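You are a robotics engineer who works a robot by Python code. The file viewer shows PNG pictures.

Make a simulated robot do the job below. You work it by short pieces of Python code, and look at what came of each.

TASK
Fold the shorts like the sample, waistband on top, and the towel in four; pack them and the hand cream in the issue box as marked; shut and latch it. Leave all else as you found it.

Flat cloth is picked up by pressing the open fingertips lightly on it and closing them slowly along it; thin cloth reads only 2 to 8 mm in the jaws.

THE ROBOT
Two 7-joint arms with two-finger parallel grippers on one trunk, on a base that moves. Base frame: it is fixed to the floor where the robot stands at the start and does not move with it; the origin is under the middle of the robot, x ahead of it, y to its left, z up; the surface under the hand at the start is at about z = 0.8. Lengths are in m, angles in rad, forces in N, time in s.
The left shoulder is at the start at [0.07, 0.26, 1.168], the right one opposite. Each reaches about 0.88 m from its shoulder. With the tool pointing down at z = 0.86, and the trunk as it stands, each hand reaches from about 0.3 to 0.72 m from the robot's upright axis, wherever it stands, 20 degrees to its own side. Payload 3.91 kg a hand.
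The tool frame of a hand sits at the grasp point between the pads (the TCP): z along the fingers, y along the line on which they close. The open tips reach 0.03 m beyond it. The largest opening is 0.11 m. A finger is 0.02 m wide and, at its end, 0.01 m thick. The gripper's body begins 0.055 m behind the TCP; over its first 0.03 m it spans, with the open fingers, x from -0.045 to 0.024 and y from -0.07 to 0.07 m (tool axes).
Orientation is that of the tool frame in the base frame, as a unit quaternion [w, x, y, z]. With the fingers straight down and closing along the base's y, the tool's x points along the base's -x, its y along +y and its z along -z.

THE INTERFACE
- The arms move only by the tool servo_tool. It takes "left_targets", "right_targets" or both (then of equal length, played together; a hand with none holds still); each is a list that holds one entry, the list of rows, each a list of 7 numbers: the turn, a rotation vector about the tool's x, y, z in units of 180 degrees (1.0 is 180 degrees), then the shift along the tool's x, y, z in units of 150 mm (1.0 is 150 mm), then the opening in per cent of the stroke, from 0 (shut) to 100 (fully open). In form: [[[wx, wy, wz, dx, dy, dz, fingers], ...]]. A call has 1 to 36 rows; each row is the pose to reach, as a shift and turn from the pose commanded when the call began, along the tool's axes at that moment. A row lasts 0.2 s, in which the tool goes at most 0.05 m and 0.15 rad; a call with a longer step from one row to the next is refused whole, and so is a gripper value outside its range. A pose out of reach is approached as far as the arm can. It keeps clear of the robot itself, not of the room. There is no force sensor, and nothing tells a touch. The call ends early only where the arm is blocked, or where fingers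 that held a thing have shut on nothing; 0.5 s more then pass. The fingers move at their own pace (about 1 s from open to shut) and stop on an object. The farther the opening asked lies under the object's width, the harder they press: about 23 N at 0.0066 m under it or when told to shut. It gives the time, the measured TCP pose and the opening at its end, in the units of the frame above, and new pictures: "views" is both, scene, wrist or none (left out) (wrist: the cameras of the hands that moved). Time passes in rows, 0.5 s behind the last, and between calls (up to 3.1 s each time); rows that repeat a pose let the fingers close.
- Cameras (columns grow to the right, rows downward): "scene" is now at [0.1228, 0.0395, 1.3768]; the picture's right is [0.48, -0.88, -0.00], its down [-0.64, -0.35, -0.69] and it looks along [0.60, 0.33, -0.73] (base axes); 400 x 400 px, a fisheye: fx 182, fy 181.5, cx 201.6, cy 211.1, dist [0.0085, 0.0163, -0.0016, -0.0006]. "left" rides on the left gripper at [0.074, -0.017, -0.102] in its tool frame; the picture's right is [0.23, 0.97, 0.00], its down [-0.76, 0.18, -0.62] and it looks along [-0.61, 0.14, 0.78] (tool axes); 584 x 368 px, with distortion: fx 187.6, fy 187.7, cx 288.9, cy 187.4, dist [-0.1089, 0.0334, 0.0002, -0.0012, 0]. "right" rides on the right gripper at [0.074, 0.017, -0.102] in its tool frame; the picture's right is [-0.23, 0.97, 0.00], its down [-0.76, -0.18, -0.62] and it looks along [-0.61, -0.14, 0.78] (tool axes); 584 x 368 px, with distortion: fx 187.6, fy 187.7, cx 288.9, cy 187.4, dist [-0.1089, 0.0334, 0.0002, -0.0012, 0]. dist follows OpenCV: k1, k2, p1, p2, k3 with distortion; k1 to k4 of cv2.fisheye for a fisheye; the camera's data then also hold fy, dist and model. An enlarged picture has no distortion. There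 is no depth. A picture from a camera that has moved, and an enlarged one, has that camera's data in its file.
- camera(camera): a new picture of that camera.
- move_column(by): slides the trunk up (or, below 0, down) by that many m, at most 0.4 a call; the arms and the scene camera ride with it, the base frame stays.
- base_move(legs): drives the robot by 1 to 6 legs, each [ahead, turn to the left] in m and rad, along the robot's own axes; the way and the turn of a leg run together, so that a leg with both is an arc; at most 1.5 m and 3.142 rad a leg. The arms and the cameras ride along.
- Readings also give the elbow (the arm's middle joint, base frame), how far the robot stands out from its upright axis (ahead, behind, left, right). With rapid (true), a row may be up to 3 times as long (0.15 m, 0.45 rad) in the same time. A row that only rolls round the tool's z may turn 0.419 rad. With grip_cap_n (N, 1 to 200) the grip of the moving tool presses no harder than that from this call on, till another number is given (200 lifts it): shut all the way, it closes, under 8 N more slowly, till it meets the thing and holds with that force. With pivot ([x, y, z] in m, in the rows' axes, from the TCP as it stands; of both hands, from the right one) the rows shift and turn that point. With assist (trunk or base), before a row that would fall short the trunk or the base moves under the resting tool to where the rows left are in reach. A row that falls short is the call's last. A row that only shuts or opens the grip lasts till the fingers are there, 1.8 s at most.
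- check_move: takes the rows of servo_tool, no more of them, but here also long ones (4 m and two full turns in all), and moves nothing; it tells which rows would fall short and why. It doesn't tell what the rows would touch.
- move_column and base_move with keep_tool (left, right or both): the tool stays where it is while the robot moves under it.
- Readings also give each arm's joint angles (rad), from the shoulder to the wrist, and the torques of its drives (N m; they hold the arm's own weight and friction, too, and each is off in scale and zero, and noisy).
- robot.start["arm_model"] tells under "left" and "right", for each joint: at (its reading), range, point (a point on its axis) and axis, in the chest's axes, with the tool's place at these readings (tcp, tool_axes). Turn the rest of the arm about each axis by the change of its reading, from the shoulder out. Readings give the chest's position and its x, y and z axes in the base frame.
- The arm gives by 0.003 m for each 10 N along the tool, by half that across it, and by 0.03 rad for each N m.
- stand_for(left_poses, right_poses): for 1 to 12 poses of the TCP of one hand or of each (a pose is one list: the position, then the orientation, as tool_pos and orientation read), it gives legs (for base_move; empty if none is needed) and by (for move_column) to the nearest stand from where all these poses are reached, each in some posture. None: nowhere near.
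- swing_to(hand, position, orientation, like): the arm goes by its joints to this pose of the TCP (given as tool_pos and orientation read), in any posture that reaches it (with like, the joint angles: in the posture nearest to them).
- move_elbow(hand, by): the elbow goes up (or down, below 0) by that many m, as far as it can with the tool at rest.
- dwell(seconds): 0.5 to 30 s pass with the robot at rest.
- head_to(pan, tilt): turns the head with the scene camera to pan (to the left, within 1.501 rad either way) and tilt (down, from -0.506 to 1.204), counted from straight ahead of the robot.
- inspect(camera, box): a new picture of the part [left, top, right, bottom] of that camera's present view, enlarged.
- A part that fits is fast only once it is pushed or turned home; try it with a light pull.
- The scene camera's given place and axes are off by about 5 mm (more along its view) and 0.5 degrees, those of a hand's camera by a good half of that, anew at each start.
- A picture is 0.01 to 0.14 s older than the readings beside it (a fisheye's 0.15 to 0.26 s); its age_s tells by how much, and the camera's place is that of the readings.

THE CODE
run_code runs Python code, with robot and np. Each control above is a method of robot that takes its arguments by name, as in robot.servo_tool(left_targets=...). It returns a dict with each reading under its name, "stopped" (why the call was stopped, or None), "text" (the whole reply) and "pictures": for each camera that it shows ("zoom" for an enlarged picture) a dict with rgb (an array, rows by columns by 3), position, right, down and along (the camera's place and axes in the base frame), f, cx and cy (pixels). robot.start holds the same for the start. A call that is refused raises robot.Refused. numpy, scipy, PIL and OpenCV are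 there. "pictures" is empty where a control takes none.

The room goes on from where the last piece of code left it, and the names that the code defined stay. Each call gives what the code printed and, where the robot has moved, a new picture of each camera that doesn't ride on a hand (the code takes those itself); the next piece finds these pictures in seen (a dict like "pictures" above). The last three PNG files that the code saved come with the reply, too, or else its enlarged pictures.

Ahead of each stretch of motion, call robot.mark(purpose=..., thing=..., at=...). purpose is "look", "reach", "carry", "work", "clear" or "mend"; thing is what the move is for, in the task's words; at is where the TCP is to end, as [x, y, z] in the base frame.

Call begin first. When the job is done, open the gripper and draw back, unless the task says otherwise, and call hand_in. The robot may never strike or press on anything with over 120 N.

Request:
begin()

```text
The code runs in /workdir/runs/start0.
time_s: 0.0
left_tool_pos: [0.5648, 0.286, 1.0199]
left_orientation: [0.0, 0.0, 1.0, -0.001]
left_gripper_width: 0.1099
left_joint angles: [2.115, 0.522, -2.157, 1.614, -1.258, 0.454, 2.595]
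left_joint torques: [22.48, -1.96, 5.97, -3.56, -0.04, 0.04, -0.01]
left_elbow: [0.37, 0.427, 1.33]
right_tool_pos: [0.5933, -0.285, 0.9781]
right_orientation: [0.0, 0.0, 1.0, 0.0]
right_gripper_width: 0.1099
right_joint angles: [2.009, 0.475, -2.171, 1.48, -1.216, 0.421, 2.534]
right_joint torques: [22.89, -0.9, 6.76, -3.38, -0.03, -0.1, -0.03]
right_elbow: [0.393, -0.411, 1.3]
trunk travel left (down, up): [-0.678, 0.262]
robot x, y, heading: [0.0016, -0.0026, -0.001]
stands out: [0.65, 0.28, 0.51, 0.49]
chest position: [0.0003, -0.0, 1.1681]
chest axes: [[1.0, 0.0, -0.0002], [0.0, 1.0, 0.0], [0.0002, 0.0, 1.0]]
head pan, tilt: [0.497, 0.813]
at 0 s; pictures: scene
```

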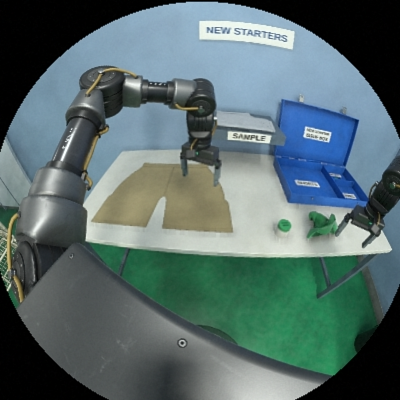

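```python
import numpy as np, cv2
from PIL import Image
print(robot.start.keys())
for k,v in robot.start.items():
    if k not in ('pictures',): print(k, str(v)[:1500])
p=robot.start['pictures']['scene']
print({k:(v if k!='rgb' else v.shape) for k,v in p.items()})
def save(p,name,s=1):
    im=Image.fromarray(p['rgb'] if isinstance(p,dict) else p)
    if s!=1: im=im.resize((int(im.width*s),int(im.height*s)),Image.LANCZOS)
    im.save(name)
r=robot.inspect(camera='scene',box=[200,80,390,270]); z1=r['pictures']['zoom']; print(r['text']); print({k:(v if k!='rgb' else v.shape) for k,v in z1.items()})
save(z1,'a.png')
L=robot.camera(camera='left')['pictures']['left']; R=robot.camera(camera='right')['pictures']['right']
save(L,'b.png',2); save(R,'c.png',2)
```

```text
dict_keys(['stopped', 'text', 'time_s', 'left_tool_pos', 'left_orientation', 'left_gripper_width', 'left_joint angles', 'left_joint torques', 'left_elbow', 'right_tool_pos', 'right_orientation', 'right_gripper_width', 'right_joint angles', 'right_joint torques', 'right_elbow', 'trunk travel left (down, up)', 'robot x, y, heading', 'stands out', 'chest position', 'chest axes', 'head pan, tilt', 'pictures', 'arm_model'])
stopped None
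text time_s: 0.0
left_tool_pos: [0.5648, 0.286, 1.0199]
left_orientation: [0.0, 0.0, 1.0, -0.001]
left_gripper_width: 0.1099
left_joint angles: [2.115, 0.522, -2.157, 1.614, -1.258, 0.454, 2.595]
left_joint torques: [22.48, -1.96, 5.97, -3.56, -0.04, 0.04, -0.01]
left_elbow: [0.37, 0.427, 1.33]
right_tool_pos: [0.5933, -0.285, 0.9781]
right_orientation: [0.0, 0.0, 1.0, 0.0]
right_gripper_width: 0.1099
right_joint angles: [2.009, 0.475, -2.171, 1.48, -1.216, 0.421, 2.534]
right_joint torques: [22.89, -0.9, 6.76, -3.38, -0.03, -0.1, -0.03]
right_elbow: [0.393, -0.411, 1.3]
trunk travel left (down, up): [-0.678, 0.262]
robot x, y, heading: [0.0016, -0.0026, -0.001]
stands out: [0.65, 0.28, 0.51, 0.49]
chest position: [0.0003, -0.0, 1.1681]
chest axes: [[1.0, 0.0, -0.0002], [0.0, 1.0, 0.0], [0.0002, 0.0, 1.0]]
head pan, tilt: [0.497, 0.813]
time_s 0.0
left_tool_pos [0.5648, 0.286, 1.0199]
left_orientation [0.0, 0.0, 1.0, -0.001]
left_gripper_width 0.1099
left_joint angles [2.115, 0.522, -2.157, 1.614, -1.258, 0.454, 2.595]
left_joint torques [22.48, -1.96, 5.97, -3.56, -0.04, 0.04, -0.01]
left_elbow [0.37, 0.427, 1.33]
right_tool_pos [0.5933, -0.285, 0.9781]
right_orientation [0.0, 0.0, 1.0, 0.0]
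right_gripper_width 0.1099
right_joint angles [2.009, 0.475, -2.171, 1.48, -1.216, 0.421, 2.534]
right_joint torques [22.89, -0.9, 6.76, -3.38, -0.03, -0.1, -0.03]
right_elbow [0.393, -0.411, 1.3]
trunk travel left (down, up) [-0.678, 0.262]
robot x, y, heading [0.0016, -0.0026, -0.001]
stands out [0.65, 0.28, 0.51, 0.49]
chest position [0.0003, -0.0, 1.1681]
chest axes [[1.0, 0.0, -0.0002], [0.0, 1.0, 0.0], [0.0002, 0.0, 1.0]]
head pan, tilt [0.497, 0.813]
arm_model {'left': {'at': [2.11586, 0.5222, -2.15653, 1.61356, -1.25768, 0.45448, 2.5953], 'range': [[-1.15192, 2.96706], [-0.40143, 2.56563], [-2.56563, 2.56563], [0.03491, 2.51327], [-1.46608, 1.46608], [-2.00713, 2.00713], [-3.00197, 3.00197]], 'point': [[0.0698, 0.1878, 0.0001], [0.0698, 0.2601, 0.0001], [0.1539, 0.3168, 0.0511], [0.3701, 0.4265, 0.1622], [0.5354, 0.2686, 0.1118], [0.5644, 0.2862, 0.0421], [0.5644, 0.2861, -0.0129]], 'axis': [[0.0, -1.0, 0.0], [-0.5187, 0.0, 0.855], [-0.741, -0.4988, -0.4496], [0.1965, 0.4791, -0.8555], [-0.7678, -0.4674, -0.4381], [-0.5197, 0.8544, -0.0008], [0.0004, 0.0012, 1.0]], 'slides': [False, False, False, False, False, False, False], 'tcp': [0.5644, 0.2859, -0.1479], 'tool_axes': [[-1.0, -0.0001, 0.0004], [-0.0001, 1.0, -0.0012], [-0.0004, -0.0012, -1.0]]}, 'right': {'at': [2.0087, 0.47543, -2.17206, 1.48039, -1.21702, 0.41993, 2.53369], 'range': [[-1.15192, 2.96706], [-0.40143, 2.56563], [-2.56563, 2.56563], [0.03491, 2.51327], [-1.46608, 1.46608], [-2.00713, 2.00713], [-3.00197, 3.00197]], 'point': [[0.0698, -0.1878, 0.0001], [0.0698, -0.2602, 0.0001], [0.1612, -0.3121, 0.0429], [0.3925, -0.4106, 0.1319], [0.567, -0.2669, 0.0711], [0.5929, -0.285, 0.0003], [0.5929, -0.285, -0.0547]], 'axis': [[0.0, -1.0, 0.0], [0.4243, 0.0, -0.9055], [0.8051, -0.4577, 0.3772], [-0.1154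, 0.5029, 0.8566], [0.7494, -0.522, 0.4074], [0.5716, 0.8205, -0.0002], [-0.0003, 0.0, -1.0]], 'slides': [False, False, False, False, False, False, False], 'tcp': [0.5929, 
{'position': array([0.1228, 0.0395, 1.3768]), 'right': array([ 4.779e-01, -8.784e-01, -1.000e-04]), 'down': array([-0.6382, -0.3471, -0.6872]), 'along': array([ 0.6036,  0.3285, -0.7265]), 'f': 182.0, 'cx': 201.6, 'cy': 211.1, 'fy': 181.5, 'dist': array([ 0.0085,  0.0163, -0.0016, -0.0006]), 'model': 'fisheye', 'age_s': 0.228, 'rgb': (400, 400, 3)}
0.82 times; it has an f, cx and cy of its own
{'position': array([0.1228, 0.0395, 1.3768]), 'right': array([ 4.779e-01, -8.784e-01, -1.000e-04]), 'down': array([-0.6382, -0.3471, -0.6872]), 'along': array([ 0.6036,  0.3285, -0.7265]), 'f': 149.6, 'cx': 79.0, 'cy': 320.6, 'age_s': 0.228, 'rgb': (400, 400, 3)}
at 0 s; pictures: a.png, b.png, c.png
```

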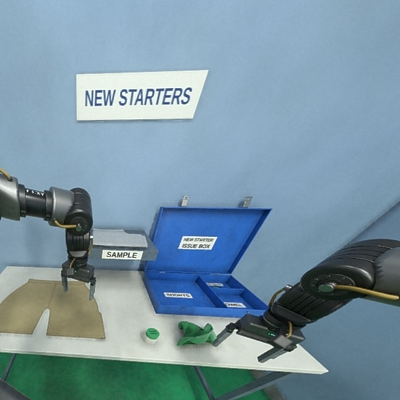

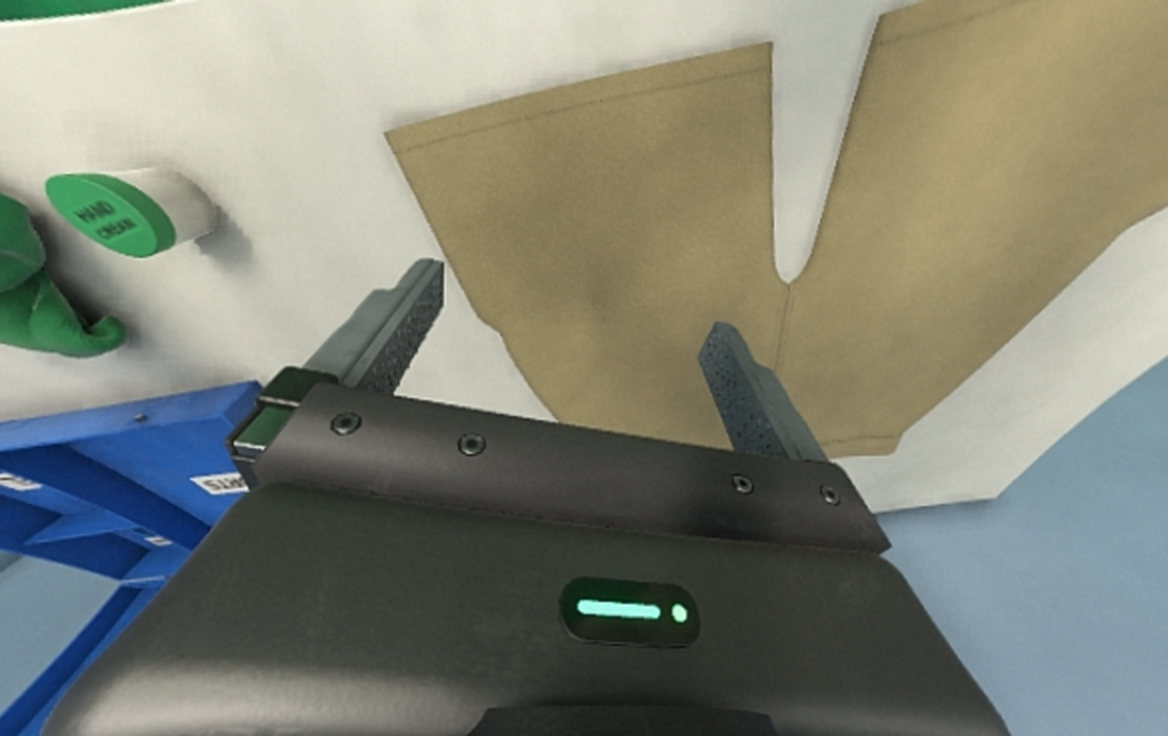

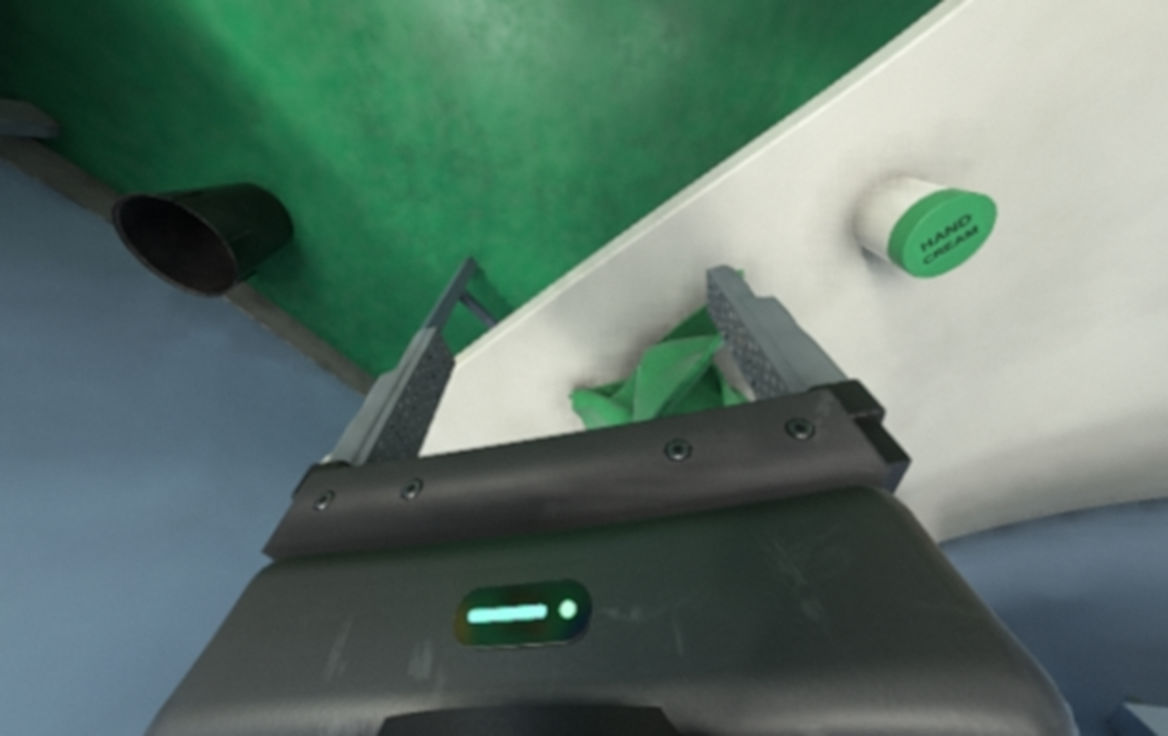

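```python
def zoom(cam,box,name=None,s=2):
    r=robot.inspect(camera=cam,box=box); z=r['pictures']['zoom']; print(r['text'][:100], z['f'], z['rgb'].shape)
    if name: save(z,name,s)
    return z
zs=zoom('scene',[210,100,290,160],'a.png')
zb=zoom('scene',[270,90,370,210],'b.png')
zt=zoom('scene',[270,195,350,250],'c.png')
```

```text
3.93 times; it has an f, cx and cy of its own 715.7 (400, 400, 3)
1.79 times; it has an f, cx and cy of its own 326.0 (400, 400, 3)
3.29 times; it has an f, cx and cy of its own 599.2 (400, 400, 3)
at 0 s; pictures: a.png, b.png, c.png
```

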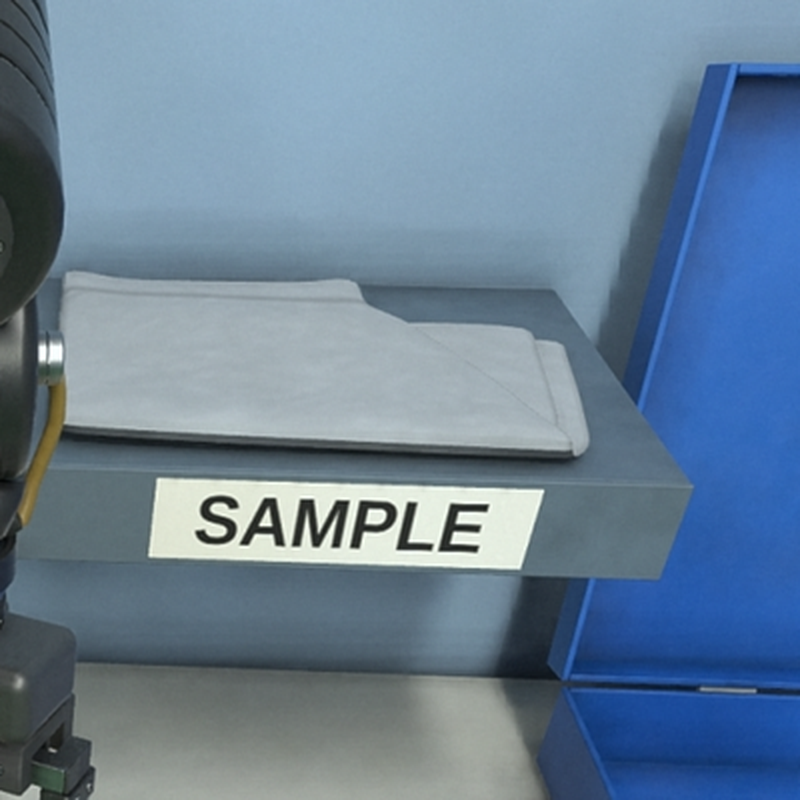

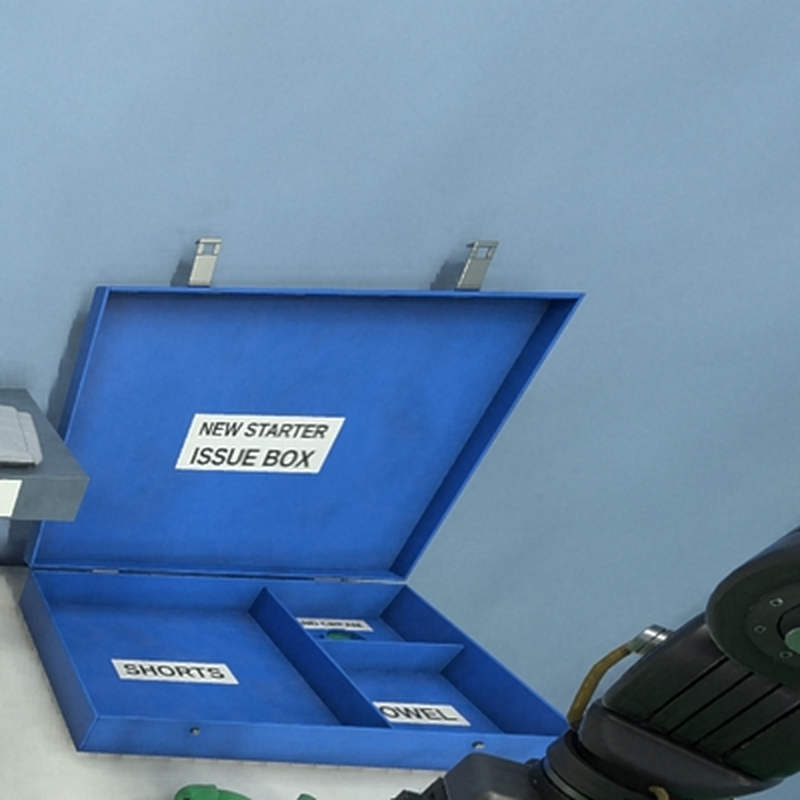

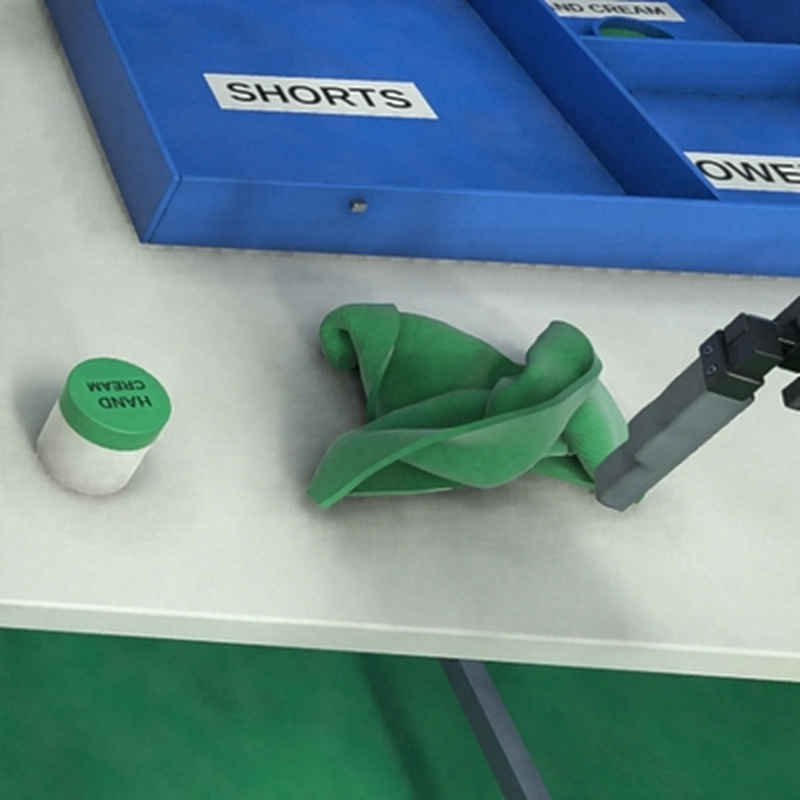

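```python
def _K(p): return np.array([[p['f'],0,p['cx']],[0,p.get('fy',p['f']),p['cy']],[0,0,1.]])
def _R(p): return np.array([p['right'],p['down'],p['along']],float)
def rays(p,uv):
    uv=np.array(uv,float).reshape(-1,2); K=_K(p)
    x=(uv[:,0]-K[0,2])/K[0,0]; y=(uv[:,1]-K[1,2])/K[1,1]
    if p.get('model')=='fisheye':
        k=p['dist']; rd=np.hypot(x,y); th=rd.copy()
        for i in range(30):
            f=th*(1+k[0]*th**2+k[1]*th**4+k[2]*th**6+k[3]*th**8)-rd
            df=1+3*k[0]*th**2+5*k[1]*th**4+7*k[2]*th**6+9*k[3]*th**8
            th=th-f/df
        s=np.sin(th)/np.maximum(rd,1e-9); d=np.stack([x*s,y*s,np.cos(th)],1)
    elif p.get('dist') is not None:
        u=cv2.undistortPointsIter(uv.reshape(-1,1,2),K,np.array(p['dist'],float),None,None,(cv2.TERM_CRITERIA_COUNT|cv2.TERM_CRITERIA_EPS,100,1e-9)).reshape(-1,2)
        d=np.c_[u,np.ones(len(u))]
    else: d=np.stack([x,y,np.ones(len(x))],1)
    d=d@_R(p); return d/np.linalg.norm(d,axis=1,keepdims=True)
def onz(p,uv,z):
    d=rays(p,uv); o=np.array(p['position'],float); t=(z-o[2])/d[:,2]; P=o+d*t[:,None]
    return P[0] if len(P)==1 else P
def proj(p,P):
    P=np.array(P,float).reshape(-1,3); c=(P-p['position'])@_R(p).T; K=_K(p)
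    if p.get('model')=='fisheye':
        k=p['dist']; r=np.hypot(c[:,0],c[:,1]); th=np.arctan2(r,c[:,2]); rd=th*(1+k[0]*th**2+k[1]*th**4+k[2]*th**6+k[3]*th**8)
        x=c[:,0]/np.maximum(r,1e-9)*rd; y=c[:,1]/np.maximum(r,1e-9)*rd
    else:
        zz=np.where(c[:,2]>1e-3,c[:,2],np.nan); x=c[:,0]/zz; y=c[:,1]/zz
        if p.get('dist') is not None:
            k1,k2,p1,p2,k3=p['dist']; r2=x*x+y*y; g=1+k1*r2+k2*r2**2+k3*r2**3
            x,y=x*g+2*p1*x*y+p2*(r2+2*x*x), y*g+p1*(r2+2*y*y)+2*p2*x*y
    return np.stack([x*K[0,0]+K[0,2],y*K[1,1]+K[1,2]],1)
def tri(*obs):
    A=np.zeros((3,3)); b=np.zeros(3); L=[]
    for p,uv in obs:
        d=rays(p,uv)[0]; M=np.eye(3)-np.outer(d,d); A+=M; b+=M@p['position']; L.append((M,np.array(p['position'])))
    X=np.linalg.solve(A,b); return X,[round(float(np.linalg.norm(M@(X-o))),4) for M,o in L]
np.set_printoptions(precision=4,suppress=True)
S0=robot.start['pictures']['scene']
z_sh=zoom('scene',[80,150,240,245],'a.png',2)
print(tri((L,[385/2,132/2]),(S0,[234,232])))
print(tri((L,[772/2,42/2]),(S0,[162,228])))
print(tri((L,[110/2,213/2]),(R,[950/2,233/2]),(zt,[118/2,393/2])))
```

```text
2.11 times; it has an f, cx and cy of its own 384.6 (400, 400, 3)
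(array([0.5479, 0.1333, 0.8124]), [0.0057, 0.0057])
(array([0.4332, 0.3865, 0.8149]), [0.0009, 0.0009])
(array([ 0.6378, -0.0488,  0.8561]), [0.0074, 0.003, 0.0091])
at 0 s; pictures: a.png
```

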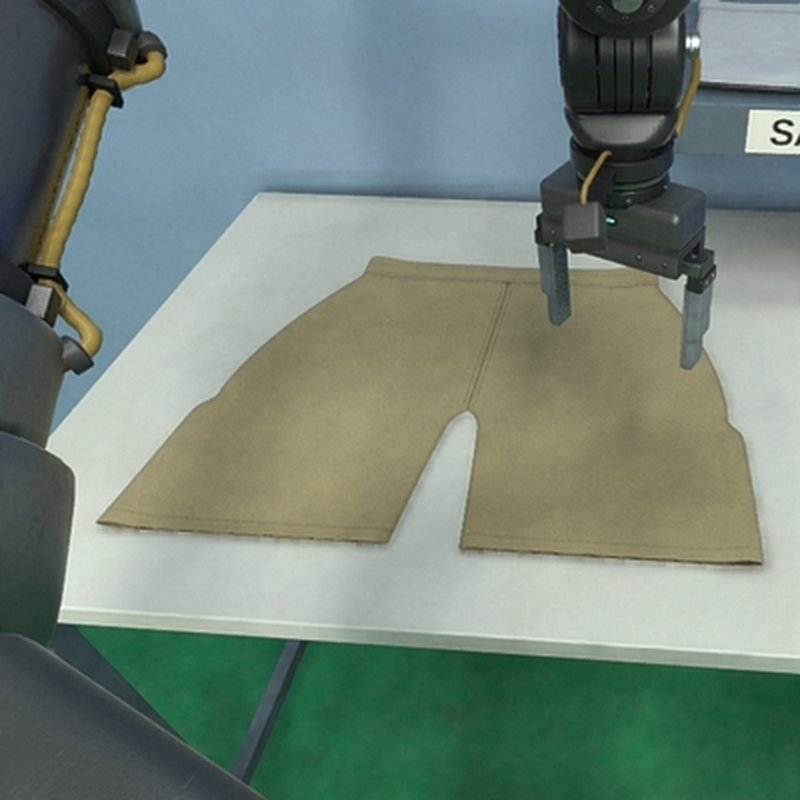

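```python
def h(U,V,s=2): return [(U+.5)/s-.5,(V+.5)/s-.5]
print(tri((L,h(385,132)),(z_sh,h(763,564))))
print(tri((L,h(772,42)),(z_sh,h(461,548))))
print(tri((L,h(880,16)),(z_sh,h(388,543))))
print(tri((L,h(789,285)),(z_sh,h(467,409))))
print(tri((L,h(893,453)),(z_sh,h(372,256))))
print(tri((L,h(997,497)),(z_sh,h(257,193))))
def ortho(p,x0,x1,y0,y1,z,res=0.002,frame=None):
    # picture: up = +x, left = +y ; frame=(origin xy, angle)
    xs=np.arange(x1,x0,-res); ys=np.arange(y1,y0,-res)
    X,Y=np.meshgrid(xs,ys,indexing='ij')
    if frame is not None:
        o,a=frame; X,Y=o[0]+np.cos(a)*X-np.sin(a)*Y, o[1]+np.sin(a)*X+np.cos(a)*Y
    uv=proj(p,np.stack([X.ravel(),Y.ravel(),np.full(X.size,z)],1)).astype(np.float32)
    uv=np.nan_to_num(uv,nan=-10)
    return cv2.remap(p['rgb'],uv[:,0].reshape(X.shape),uv[:,1].reshape(X.shape),cv2.INTER_CUBIC)
def grid(im,x0,x1,y0,y1,res,step=0.1):
    im=np.ascontiguousarray(im.copy())
    for x in np.arange(np.ceil(x0/step)*step,x1,step):
        r=int(round((x1-x)/res)); ov=im.copy(); cv2.line(ov,(0,r),(im.shape[1],r),(255,0,0),1); im=cv2.addWeighted(ov,.35,im,.65,0); cv2.putText(im,'%.2f'%x,(2,r-2),0,.4,(255,255,0),1)
    for y in np.arange(np.ceil(y0/step)*step,y1,step):
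        c=int(round((y1-y)/res)); ov=im.copy(); cv2.line(ov,(c,0),(c,im.shape[0]),(255,0,0),1); im=cv2.addWeighted(ov,.35,im,.65,0); cv2.putText(im,'%.2f'%y,(c+2,12),0,.4,(255,255,0),1)
    return im
save(grid(ortho(S0,0.1,1.5,-0.7,1.1,0.80),0.1,1.5,-0.7,1.1,0.002),'a.png')
```

```text
(array([0.5459, 0.1353, 0.8137]), [0.0036, 0.0036])
(array([0.4332, 0.3853, 0.8137]), [0.0004, 0.0004])
(array([0.406 , 0.4472, 0.8127]), [0.0012, 0.0012])
(array([0.5811, 0.484 , 0.8249]), [0.0023, 0.0023])
(array([0.7716, 0.7881, 0.8152]), [0.0071, 0.0071])
(array([0.8481, 1.0978, 0.7973]), [0.0072, 0.0072])
at 0 s; pictures: a.png
```

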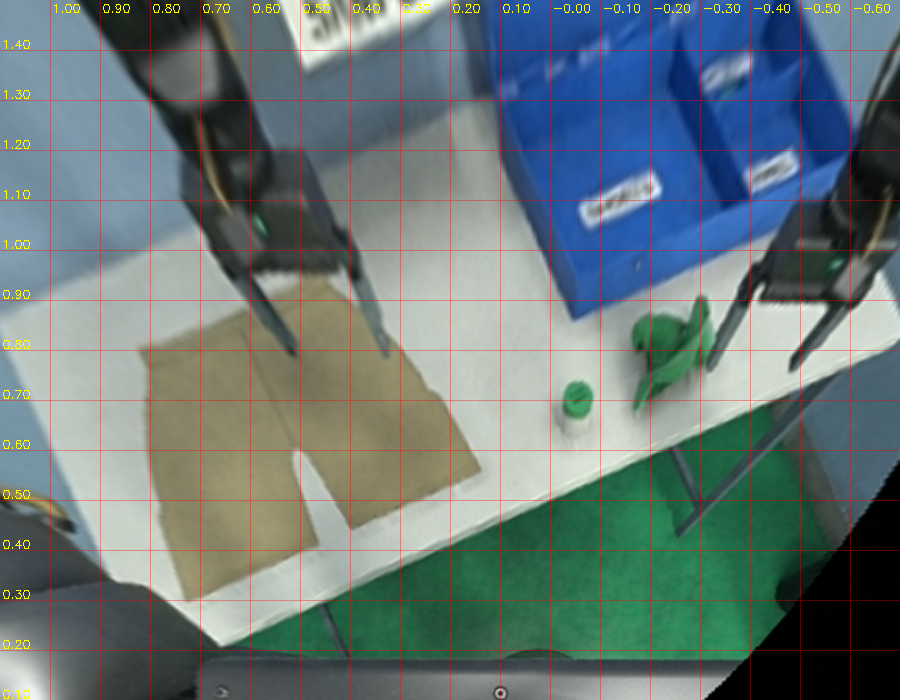

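```python
ZT=0.805
e=[onz(z_sh,h(70,610),ZT),onz(z_sh,h(790,660),ZT),onz(zt,h(5,600),ZT),onz(zt,h(795,653),ZT)]
e=np.array(e); print(e)
c=np.polyfit(e[:,1],e[:,0],1); A=np.arctan(-c[0]); print(c,A,np.degrees(A))
def toT(P):
    P=np.array(P,float); Q=P.copy(); Q[...,0]=np.cos(A)*P[...,0]+np.sin(A)*P[...,1]; Q[...,1]=-np.sin(A)*P[...,0]+np.cos(A)*P[...,1]; return Q
def toB(P):
    P=np.array(P,float); Q=P.copy(); Q[...,0]=np.cos(A)*P[...,0]-np.sin(A)*P[...,1]; Q[...,1]=np.sin(A)*P[...,0]+np.cos(A)*P[...,1]; return Q
print(toT(e))
for n,uv in dict(hemL=(96,523),hemLi=(388,543),hemRi=(461,548),hemR=(763,564),crotch=(467,409),waistL=(372,256),waistR=(657,270),waistM=(510,266),notchL=(215,400),notchR=(728,424),tblBL=(257,193)).items():
    print(n,toT(onz(z_sh,h(*uv),ZT+0.003)))
save(grid(ortho(S0,0.2,1.5,-1.1,0.8,ZT,frame=((0,0),A)),0.2,1.5,-1.1,0.8,0.002),'a.png')
zs2=zoom('scene',[236,108,284,140],'b.png')
zl=zoom('scene',[290,92,312,108],'c.png')
```

```text
[[ 0.2191  0.6494  0.805 ]
 [ 0.4741  0.0781  0.805 ]
 [ 0.5271 -0.0296  0.805 ]
 [ 0.6905 -0.3934  0.805 ]]
[-0.4522  0.5121] 0.4246937896278712 24.333161731093877
[[ 0.4672  0.5014  0.805 ]
 [ 0.4641 -0.1242  0.805 ]
 [ 0.4681 -0.2442  0.805 ]
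 [ 0.467  -0.643   0.805 ]]
hemL [0.5618 0.53   0.808 ]
hemLi [0.5585 0.2436 0.808 ]
hemRi [0.5576 0.1741 0.808 ]
hemR [ 0.5597 -0.1058  0.808 ]
crotch [0.7492 0.2107 0.808 ]
waistL [1.0529 0.4115 0.808 ]
waistR [1.0463 0.0149 0.808 ]
waistM [1.0416 0.2157 0.808 ]
notchL [0.7433 0.4951 0.808 ]
notchR [ 0.746  -0.0767  0.808 ]
tblBL [1.2201 0.6452 0.808 ]
6.37 times; it has an f, cx and cy of its own 1159.0 (400, 400, 3)
8.20 times; it has an f, cx and cy of its own 1492.2 (400, 400, 3)
at 0 s; pictures: a.png, b.png, c.png
```

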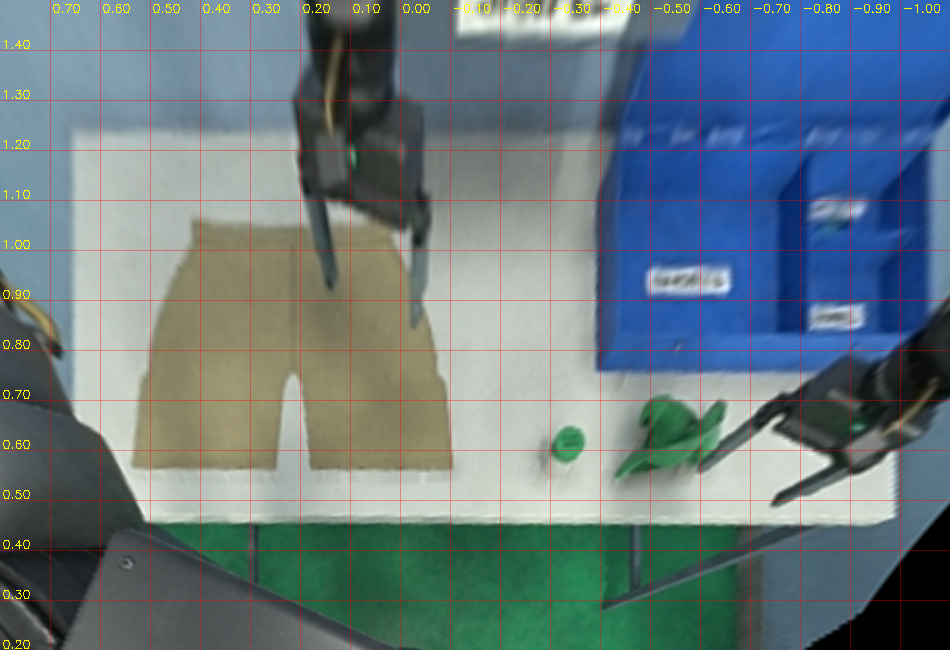

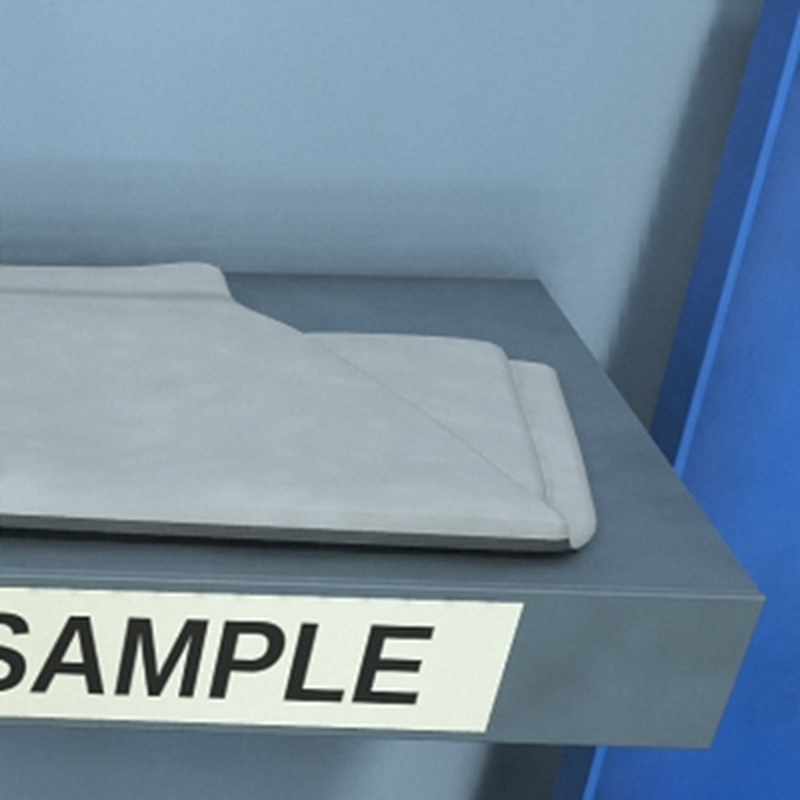

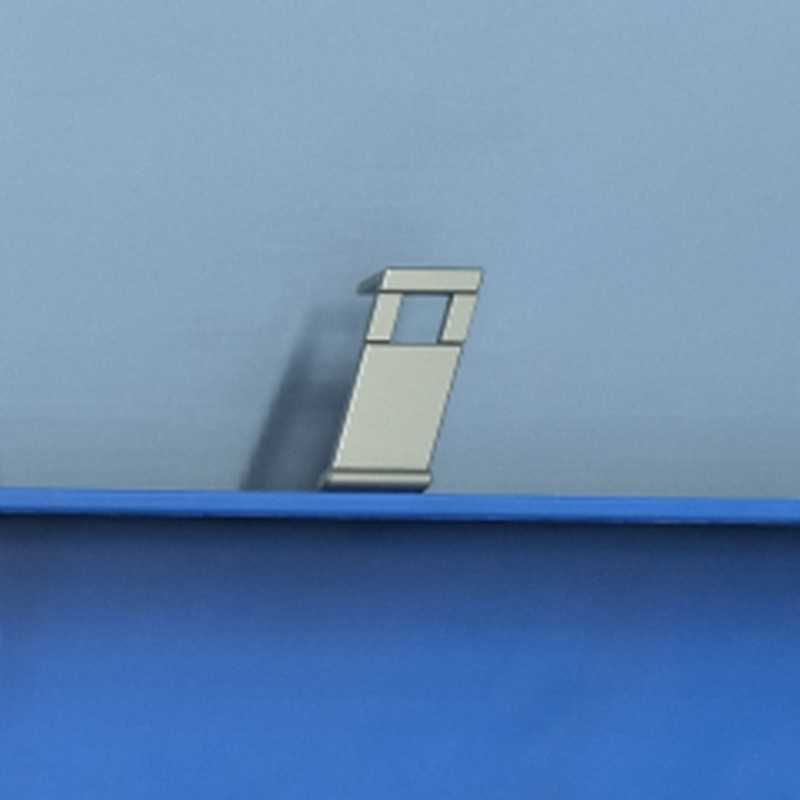

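```python
def onu(p,uv,u):
    d=toT(rays(p,uv)[0]); o=toT(p['position']); return o+d*(u-o[0])/d[0]
def onv(p,uv,v):
    d=toT(rays(p,uv)[0]); o=toT(p['position']); return o+d*(v-o[1])/d[1]
for u in (1.235,1.26,1.29):
    b=onu(zs2,h(540,280),u); print('shelf back right',b,'front right',toT(onz(zs2,h(765,597),b[2])), 'bottom', onu(zs2,h(710,747),toT(onz(zs2,h(765,597),b[2]))[0]))
b=onu(zs2,h(540,280),1.25); zsft=b[2]
for n,(pp,uv,dz) in dict(waistR=(zs2,(215,265),.02),hem2=(zs2,(497,342),.012),hem1=(zs2,(553,364),.006),foldR=(zs2,(585,548),.0),waistL=(zs,(66,272),.02),foldL=(zs,(62,430),.01)).items():
    print(n,toT(onz(pp,h(*uv),zsft+dz)))
print('box')
bl=toT(onz(zt,h(143,242),ZT)); print('front-left bottom',bl, 'top',onu(zt,h(180,177),bl[0]))
zt_=onu(zt,h(180,177),bl[0])[2]
for n,uv in dict(FL=(97,716),BL=(35,570),BR=(405,582),FR=(570,733),divB=(265,588),divF=(390,727),d2L=(322,642),d2R=(463,645)).items(): print(n,toT(onz(zb,h(*uv),zt_)))
print('pins',onu(zb,h(195,731),bl[0]-0.004),onu(zb,h(478,745),bl[0]-0.004))
vl=toT(onz(zb,h(35,570),zt_))[1]
print('lid top left',onv(zb,h(107,287),vl),onv(zb,h(96,287),vl))
```

```text
shelf back right [ 1.235  -0.3508  1.078 ] front right [ 0.9109 -0.3495  1.078 ] bottom [ 0.9109 -0.35    1.0294]
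shelf back right [ 1.26   -0.3584  1.0713] front right [ 0.9285 -0.3571  1.0713] bottom [ 0.9285 -0.3576  1.0215]
shelf back right [ 1.29   -0.3675  1.0632] front right [ 0.9497 -0.3662  1.0632] bottom [ 0.9497 -0.3667  1.0121]
waistR [ 1.186  -0.2084  1.094 ]
hem2 [ 1.1273 -0.3086  1.086 ]
hem1 [ 1.1236 -0.3305  1.08  ]
foldR [ 0.9584 -0.3059  1.074 ]
waistL [ 1.191  -0.0238  1.094 ]
foldL [ 0.9463 -0.0246  1.084 ]
box
front-left bottom [ 0.7544 -0.3938  0.805 ] top [ 0.7544 -0.396   0.8639]
FL [ 0.7537 -0.3939  0.8639]
BL [ 1.1041 -0.401   0.8639]
BR [ 1.1083 -0.9565  0.8639]
FR [ 0.7632 -0.9355  0.8639]
divB [ 1.0743 -0.7348  0.8639]
divF [ 0.7588 -0.7324  0.8639]
d2L [ 0.9336 -0.7451  0.8639]
d2R [ 0.9403 -0.9317  0.8639]
pins [ 0.7504 -0.513   0.8505] [ 0.7504 -0.8361  0.8498]
lid top left [ 1.1896 -0.401   1.2076] [ 1.2284 -0.401   1.2012]
at 0 s; pictures: none, as the robot has not moved
```

```python
zr=zoom('right',[500,300,584,368],'a.png',1.5)
zl_=zoom('left',[0,230,90,368],'b.png',1.5)
print(toT(tri((zs2,h(765,597)),(R,h(1124,704)))[0]),tri((zs2,h(765,597)),(R,h(1124,704)))[1])
for u in (0.91,0.93):
    a=onu(zs,h(157,479),u); b=onu(zs,h(545,490),u); e_=onu(zs,h(692,486),u); print(a,b,e_,'left end',a[1]+b[1]-e_[1])
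zz=zoom('scene',[0,120,100,330],'c.png',2)
```

```text
4.81 times; it has an f, cx and cy of its own 902.8 (372, 584, 3)
2.50 times; it has an f, cx and cy of its own 468.5 (372, 584, 3)
[ 0.9463 -0.3564  1.0388] [0.0264, 0.0264]
[ 0.91   -0.0755  1.0739] [ 0.91   -0.2757  1.0741] [ 0.91   -0.3486  1.0782] left end -0.002642007786558598
[ 0.93   -0.0771  1.0661] [ 0.93   -0.2824  1.0663] [ 0.93   -0.3572  1.0706] left end -0.0023359141712744336
0.51 times; it has an f, cx and cy of its own 93.2 (400, 400, 3)
at 0 s; pictures: a.png, b.png, c.png
```

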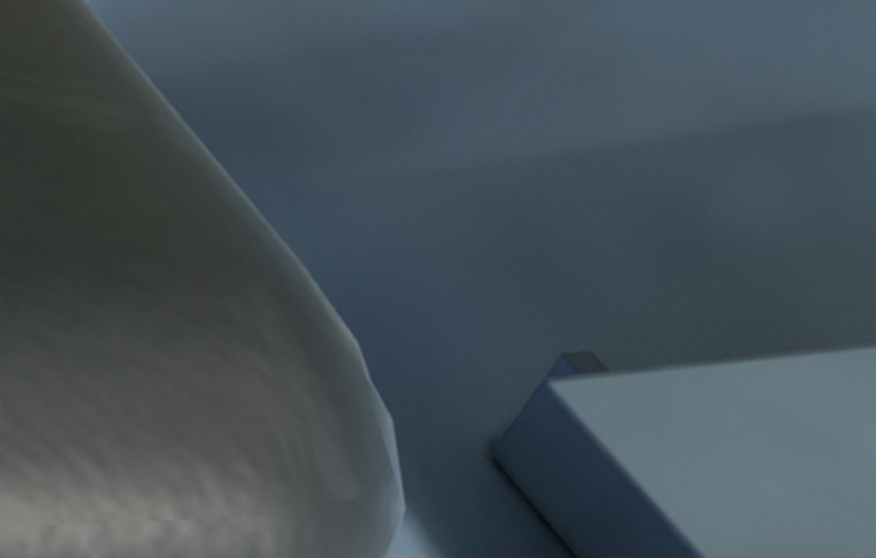

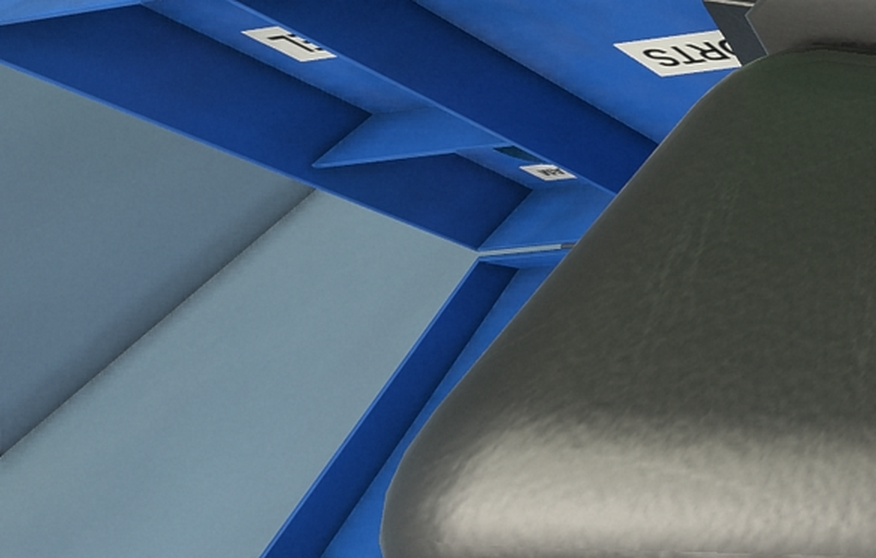

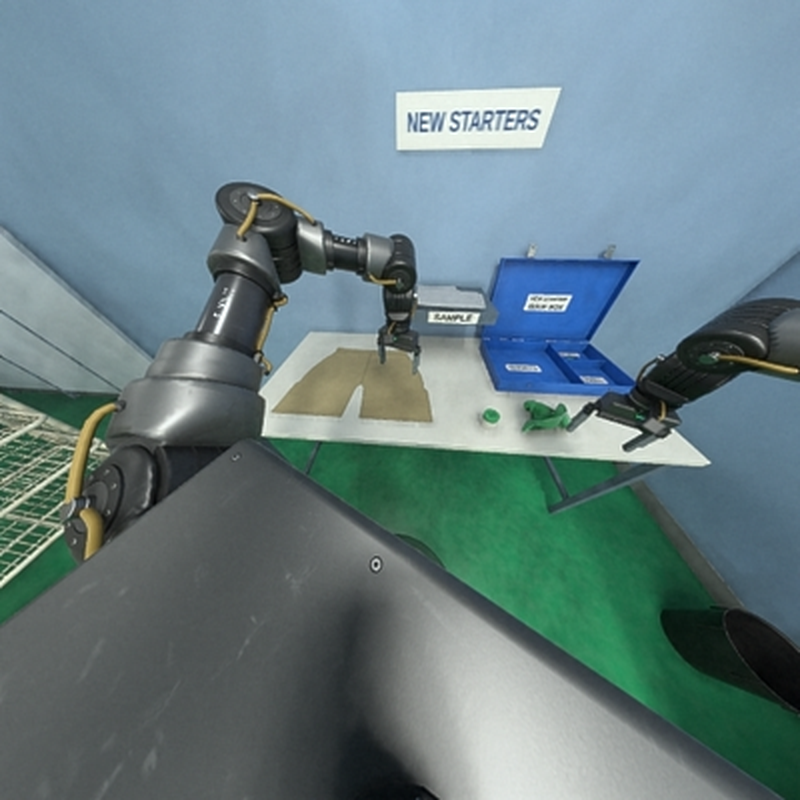

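```python
save(grid(ortho(S0,-0.8,1.6,-2.0,2.0,0.0,res=0.004,frame=((0,0),A)),-0.8,1.6,-2.0,2.0,0.004,0.2),'a.png')
for n,uv in dict(binfoot=(665,615),binfoot2=(700,660),leg=(553,512),wall=(640,495),wall2=(740,600),wallL=(100,397),wallL2=(20,390)).items(): print(n,toT(onz(zz,h(*uv),0)))
for z in (0.3,0.35,0.4): print('binrim',toT(onz(zz,h(728,615),z)),toT(onz(zz,h(760,680),z)))
for z in (0.2,0.5,0.8): print('rack',toT(onz(zz,h(108,445),z)),toT(onz(zz,h(60,540),z)),toT(onz(zz,h(0,590),z)))
print(toT(tri((zs2,h(765,597)),(zr,h(549,380,1.5)))[0]),tri((zs2,h(765,597)),(zr,h(549,380,1.5)))[1])
print(toT(tri((zs2,h(710,747)),(zr,h(494,452,1.5)))[0]),tri((zs2,h(710,747)),(zr,h(494,452,1.5)))[1])
print('box BR',toT(tri((zb,h(405,582)),(zl_,h(478,250,1.5)))[0]),tri((zb,h(405,582)),(zl_,h(478,250,1.5)))[1])
print('box d2R',toT(tri((zb,h(463,645)),(zl_,h(312,166,1.5)))[0]))
print('box FL',toT(tri((zt,h(180,177)),(L,h(224,387)))[0]),toT(tri((zt,h(143,242)),(L,h(260,380)))[0]))
```

```text
binfoot [ 0.0869 -1.3091  0.    ]
binfoot2 [-0.0407 -1.3452  0.    ]
leg [ 0.5037 -0.9808  0.    ]
wall [ 0.6539 -1.6262  0.    ]
wall2 [ 0.168  -1.7314  0.    ]
wallL [1.2433 3.1767 0.    ]
wallL2 [1.2765 4.1556 0.    ]
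binrim [ 0.1135 -1.266   0.3   ] [-0.0315 -1.2116  0.3   ]
binrim [ 0.1142 -1.2079  0.35  ] [-0.024  -1.1561  0.35  ]
binrim [ 0.1149 -1.1498  0.4   ] [-0.0166 -1.1005  0.4   ]
rack [0.6502 2.0973 0.2   ] [0.1352 1.7194 0.2   ] [-0.0456  1.7484  0.2   ]
rack [0.5171 1.5589 0.5   ] [0.1334 1.2774 0.5   ] [-0.0013  1.299   0.5   ]
rack [0.384  1.0205 0.8   ] [0.1316 0.8353 0.8   ] [0.043  0.8495 0.8   ]
[ 0.9459 -0.3562  1.0389] [0.0265, 0.0265]
[ 0.9352 -0.3621  1.0221] [0.0039, 0.0039]
box BR [ 1.098  -0.9509  0.8592] [0.0089, 0.0089]
box d2R [ 0.9484 -0.9444  0.8504]
box FL [ 0.7289 -0.3781  0.8605] [ 0.7524 -0.3919  0.7981]
at 0 s; pictures: a.png
```

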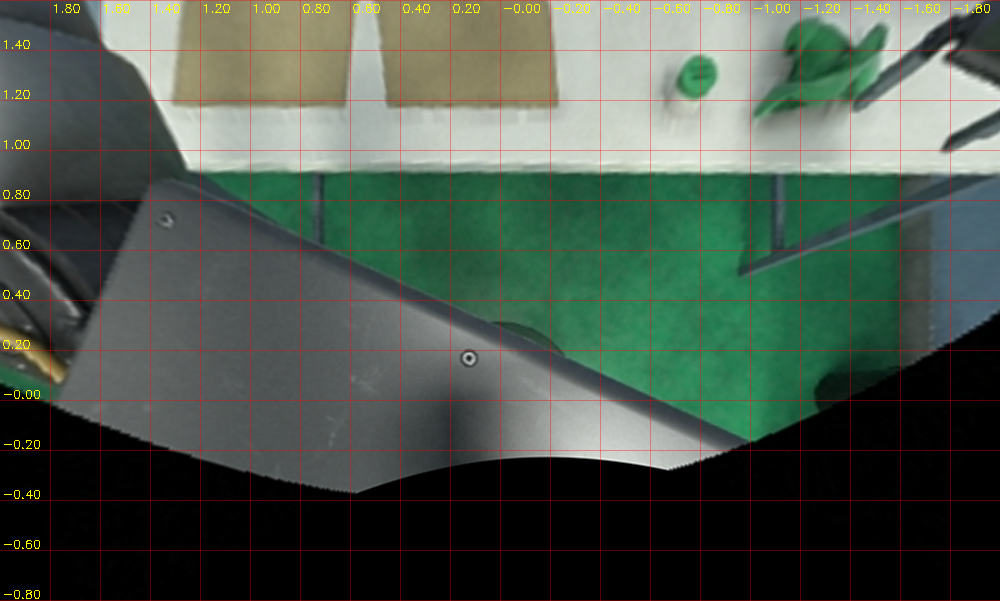

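```python
from scipy.spatial.transform import Rotation as Rot, Slerp
from scipy.optimize import least_squares, minimize
AM=robot.start['arm_model']
def rodr(a,t):
    a=np.array(a,float); a=a/np.linalg.norm(a); K=np.array([[0,-a[2],a[1]],[a[2],0,-a[0]],[-a[1],a[0],0]]); return np.eye(3)+np.sin(t)*K+(1-np.cos(t))*K@K
def fk(side,q):
    m=AM[side]; Rm=np.eye(3); t=np.zeros(3); pts=[]; axs=[]
    for i in range(7):
        p=np.array(m['point'][i]); pts.append(Rm@p+t); axs.append(Rm@np.array(m['axis'][i]))
        Ri=rodr(m['axis'][i],q[i]-m['at'][i]); t=Rm@(p-Ri@p)+t; Rm=Rm@Ri
    return Rm@np.array(m['tcp'])+t, Rm@np.array(m['tool_axes']).T, np.array(pts), np.array(axs)
def ik(side,P,Rd,q0,w=0.02,it=60):
    # P,Rd in chest axes
    m=AM[side]; lo,hi=np.array(m['range']).T; q=np.clip(np.array(q0,float),lo+.02,hi-.02)
    for k in range(it):
        p,Rc,pts,axs=fk(side,q); e=np.r_[P-p,0.3*Rot.from_matrix(Rd@Rc.T).as_rotvec()]
        if np.linalg.norm(e)<2e-4: break
        J=np.r_[np.cross(axs,p-pts).T,0.3*axs.T]; act=np.ones(7)
        for _ in range(3):
            Ja=J*act; dq=Ja.T@np.linalg.solve(Ja@Ja.T+w*w*np.eye(6),e)
            bad=((q+dq<lo+.02)|(q+dq>hi-.02))&(act>0)
            if not bad.any(): break
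            act[bad]=0
        s=min(1,0.3/np.abs(dq).max()) if np.abs(dq).max()>0 else 0; q=np.clip(q+s*dq,lo+.02,hi-.02)
    return q,np.linalg.norm(e),pts
def Rz(a): return rodr([0,0,1],a)
RD=np.array([[-1,0,0],[0,1,0],[0,0,-1.]]).T   # fingers down, closing along y (columns = tool axes)
def ori(yaw=0,fwd=0,side=0):
    # table frame; yaw about z (deg) ; fwd: fingers lean along the yawed +u ; side: fingers lean to yawed +v
    return Rz(np.radians(yaw))@rodr([1,0,0],np.radians(side))@rodr([0,1,0],-np.radians(fwd))@RD
print(ori(0,30,0)[:,2],ori(0,0,30)[:,2])
for s in ('left','right'):
    p,Rc,pts,axs=fk(s,AM[s]['at']); print(np.linalg.norm(pts[3]-pts[1]),np.linalg.norm(pts[5]-pts[3]),np.linalg.norm(p-pts[5]))
    q=np.array(AM[s]['at']); 
    print([ (round(e,2),round(np.linalg.norm(fk(s,np.r_[q[:3],e,q[4:]])[2][5]-pts[1]),3)) for e in (0.04,0.3,0.6,1.0,1.5,2,2.5)])
```

```text
[ 0.5    0.    -0.866] [ 0.     0.5   -0.866]
0.37966493122225553 0.26806825623337055 0.19000023684195766
[(0.04, np.float64(0.64)), (0.3, np.float64(0.641)), (0.6, np.float64(0.63)), (1.0, np.float64(0.594)), (1.5, np.float64(0.518)), (2, np.float64(0.415)), (2.5, np.float64(0.293))]
0.379640211252707 0.2706549094326574 0.19
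[(0.04, np.float64(0.642)), (0.3, np.float64(0.644)), (0.6, np.float64(0.632)), (1.0, np.float64(0.596)), (1.5, np.float64(0.52)), (2, np.float64(0.415)), (2.5, np.float64(0.293))]
at 0 s; pictures: none, as the robot has not moved
```

```python
d=rays(zz,h(250,438))[0]; o=zz['position']
for y in (0.12,0.15,0.17,0.19): print(o+d*(y-o[1])/d[1])
d=rays(zz,h(376,564))[0]; print('screw',o+d*(0-o[1])/d[1])
def segd(a,b,c,d):
    u=b-a; v=d-c; w=a-c; A_=u@u; B=u@v; C=v@v; D=u@w; E=v@w; den=A_*C-B*B
    s=np.clip((B*E-C*D)/den,0,1) if den>1e-12 else 0.
    t=np.clip((B*s+E)/C,0,1) if C>1e-12 else 0.
    s=np.clip((B*t-D)/A_,0,1) if A_>1e-12 else 0.
    return np.linalg.norm(a+s*u-c-t*v)
def handcaps(side,p,Rm):
    x,y,z=Rm.T; cam=p+Rm@np.array([0.074,-0.017 if side=='left' else 0.017,-0.102])
    return [(p-0.19*z,p-0.11*z,0.048),(p-0.085*z-0.045*y-0.01*x,p-0.085*z+0.045*y-0.01*x,0.037),(cam,cam-0.015*z,0.028),(p-0.055*z,p+0.01*z,0.02)]
def armcaps(side,q,st):
    p,Rm,pts,_=fk(side,q); Rb=Rz(st[2]); o=np.array([st[0],st[1],st[3]])
    pts=pts@Rb.T+o; p=Rb@p+o; Rm=Rb@Rm
    return [(pts[1],pts[3],0.06),(pts[3],pts[5],0.05)]+handcaps(side,p,Rm)
def capdist(c1,c2): return min(segd(a,b,c,d)-r-s for a,b,r in c1 for c,d,s in c2)
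def boxdist(caps,lo,hi):
    lo=np.array(lo);hi=np.array(hi); best=9
    for a,b,r in caps:
        P=a+np.linspace(0,1,12)[:,None]*(b-a); best=min(best,np.linalg.norm(P-np.clip(P,lo,hi),axis=1).min()-r)
    return best
SHELF=([0.925,-0.36,1.018],[1.26,0.005,1.095])
def ikT(side,P,Rd,st,q0):
    Rb=Rz(st[2]); return ik(side,Rb.T@(np.array(P)-np.array([st[0],st[1],st[3]])),Rb.T@Rd,q0)
def tcp_for_tip(tip,Rd): return np.array(tip,float)-0.03*Rd[:,2]
for yaw,f in ((0,30),(0,40),(0,45),(-20,30),(-25,40),(20,45)):
    Rd=ori(yaw,f); print(yaw,f,round(boxdist(handcaps('right',tcp_for_tip([1.02,0.045,0.81],Rd),Rd),*SHELF),3))
```

```text
[0.1302 0.12   1.3046]
[0.133  0.15   1.2776]
[0.1348 0.17   1.2597]
[0.1367 0.19   1.2418]
screw [0.1284 0.     1.7609]
0 30 -0.002
0 40 0.025
0 45 0.041
-20 30 0.032
-25 40 0.063
20 45 0.025
at 0 s; pictures: none, as the robot has not moved
```

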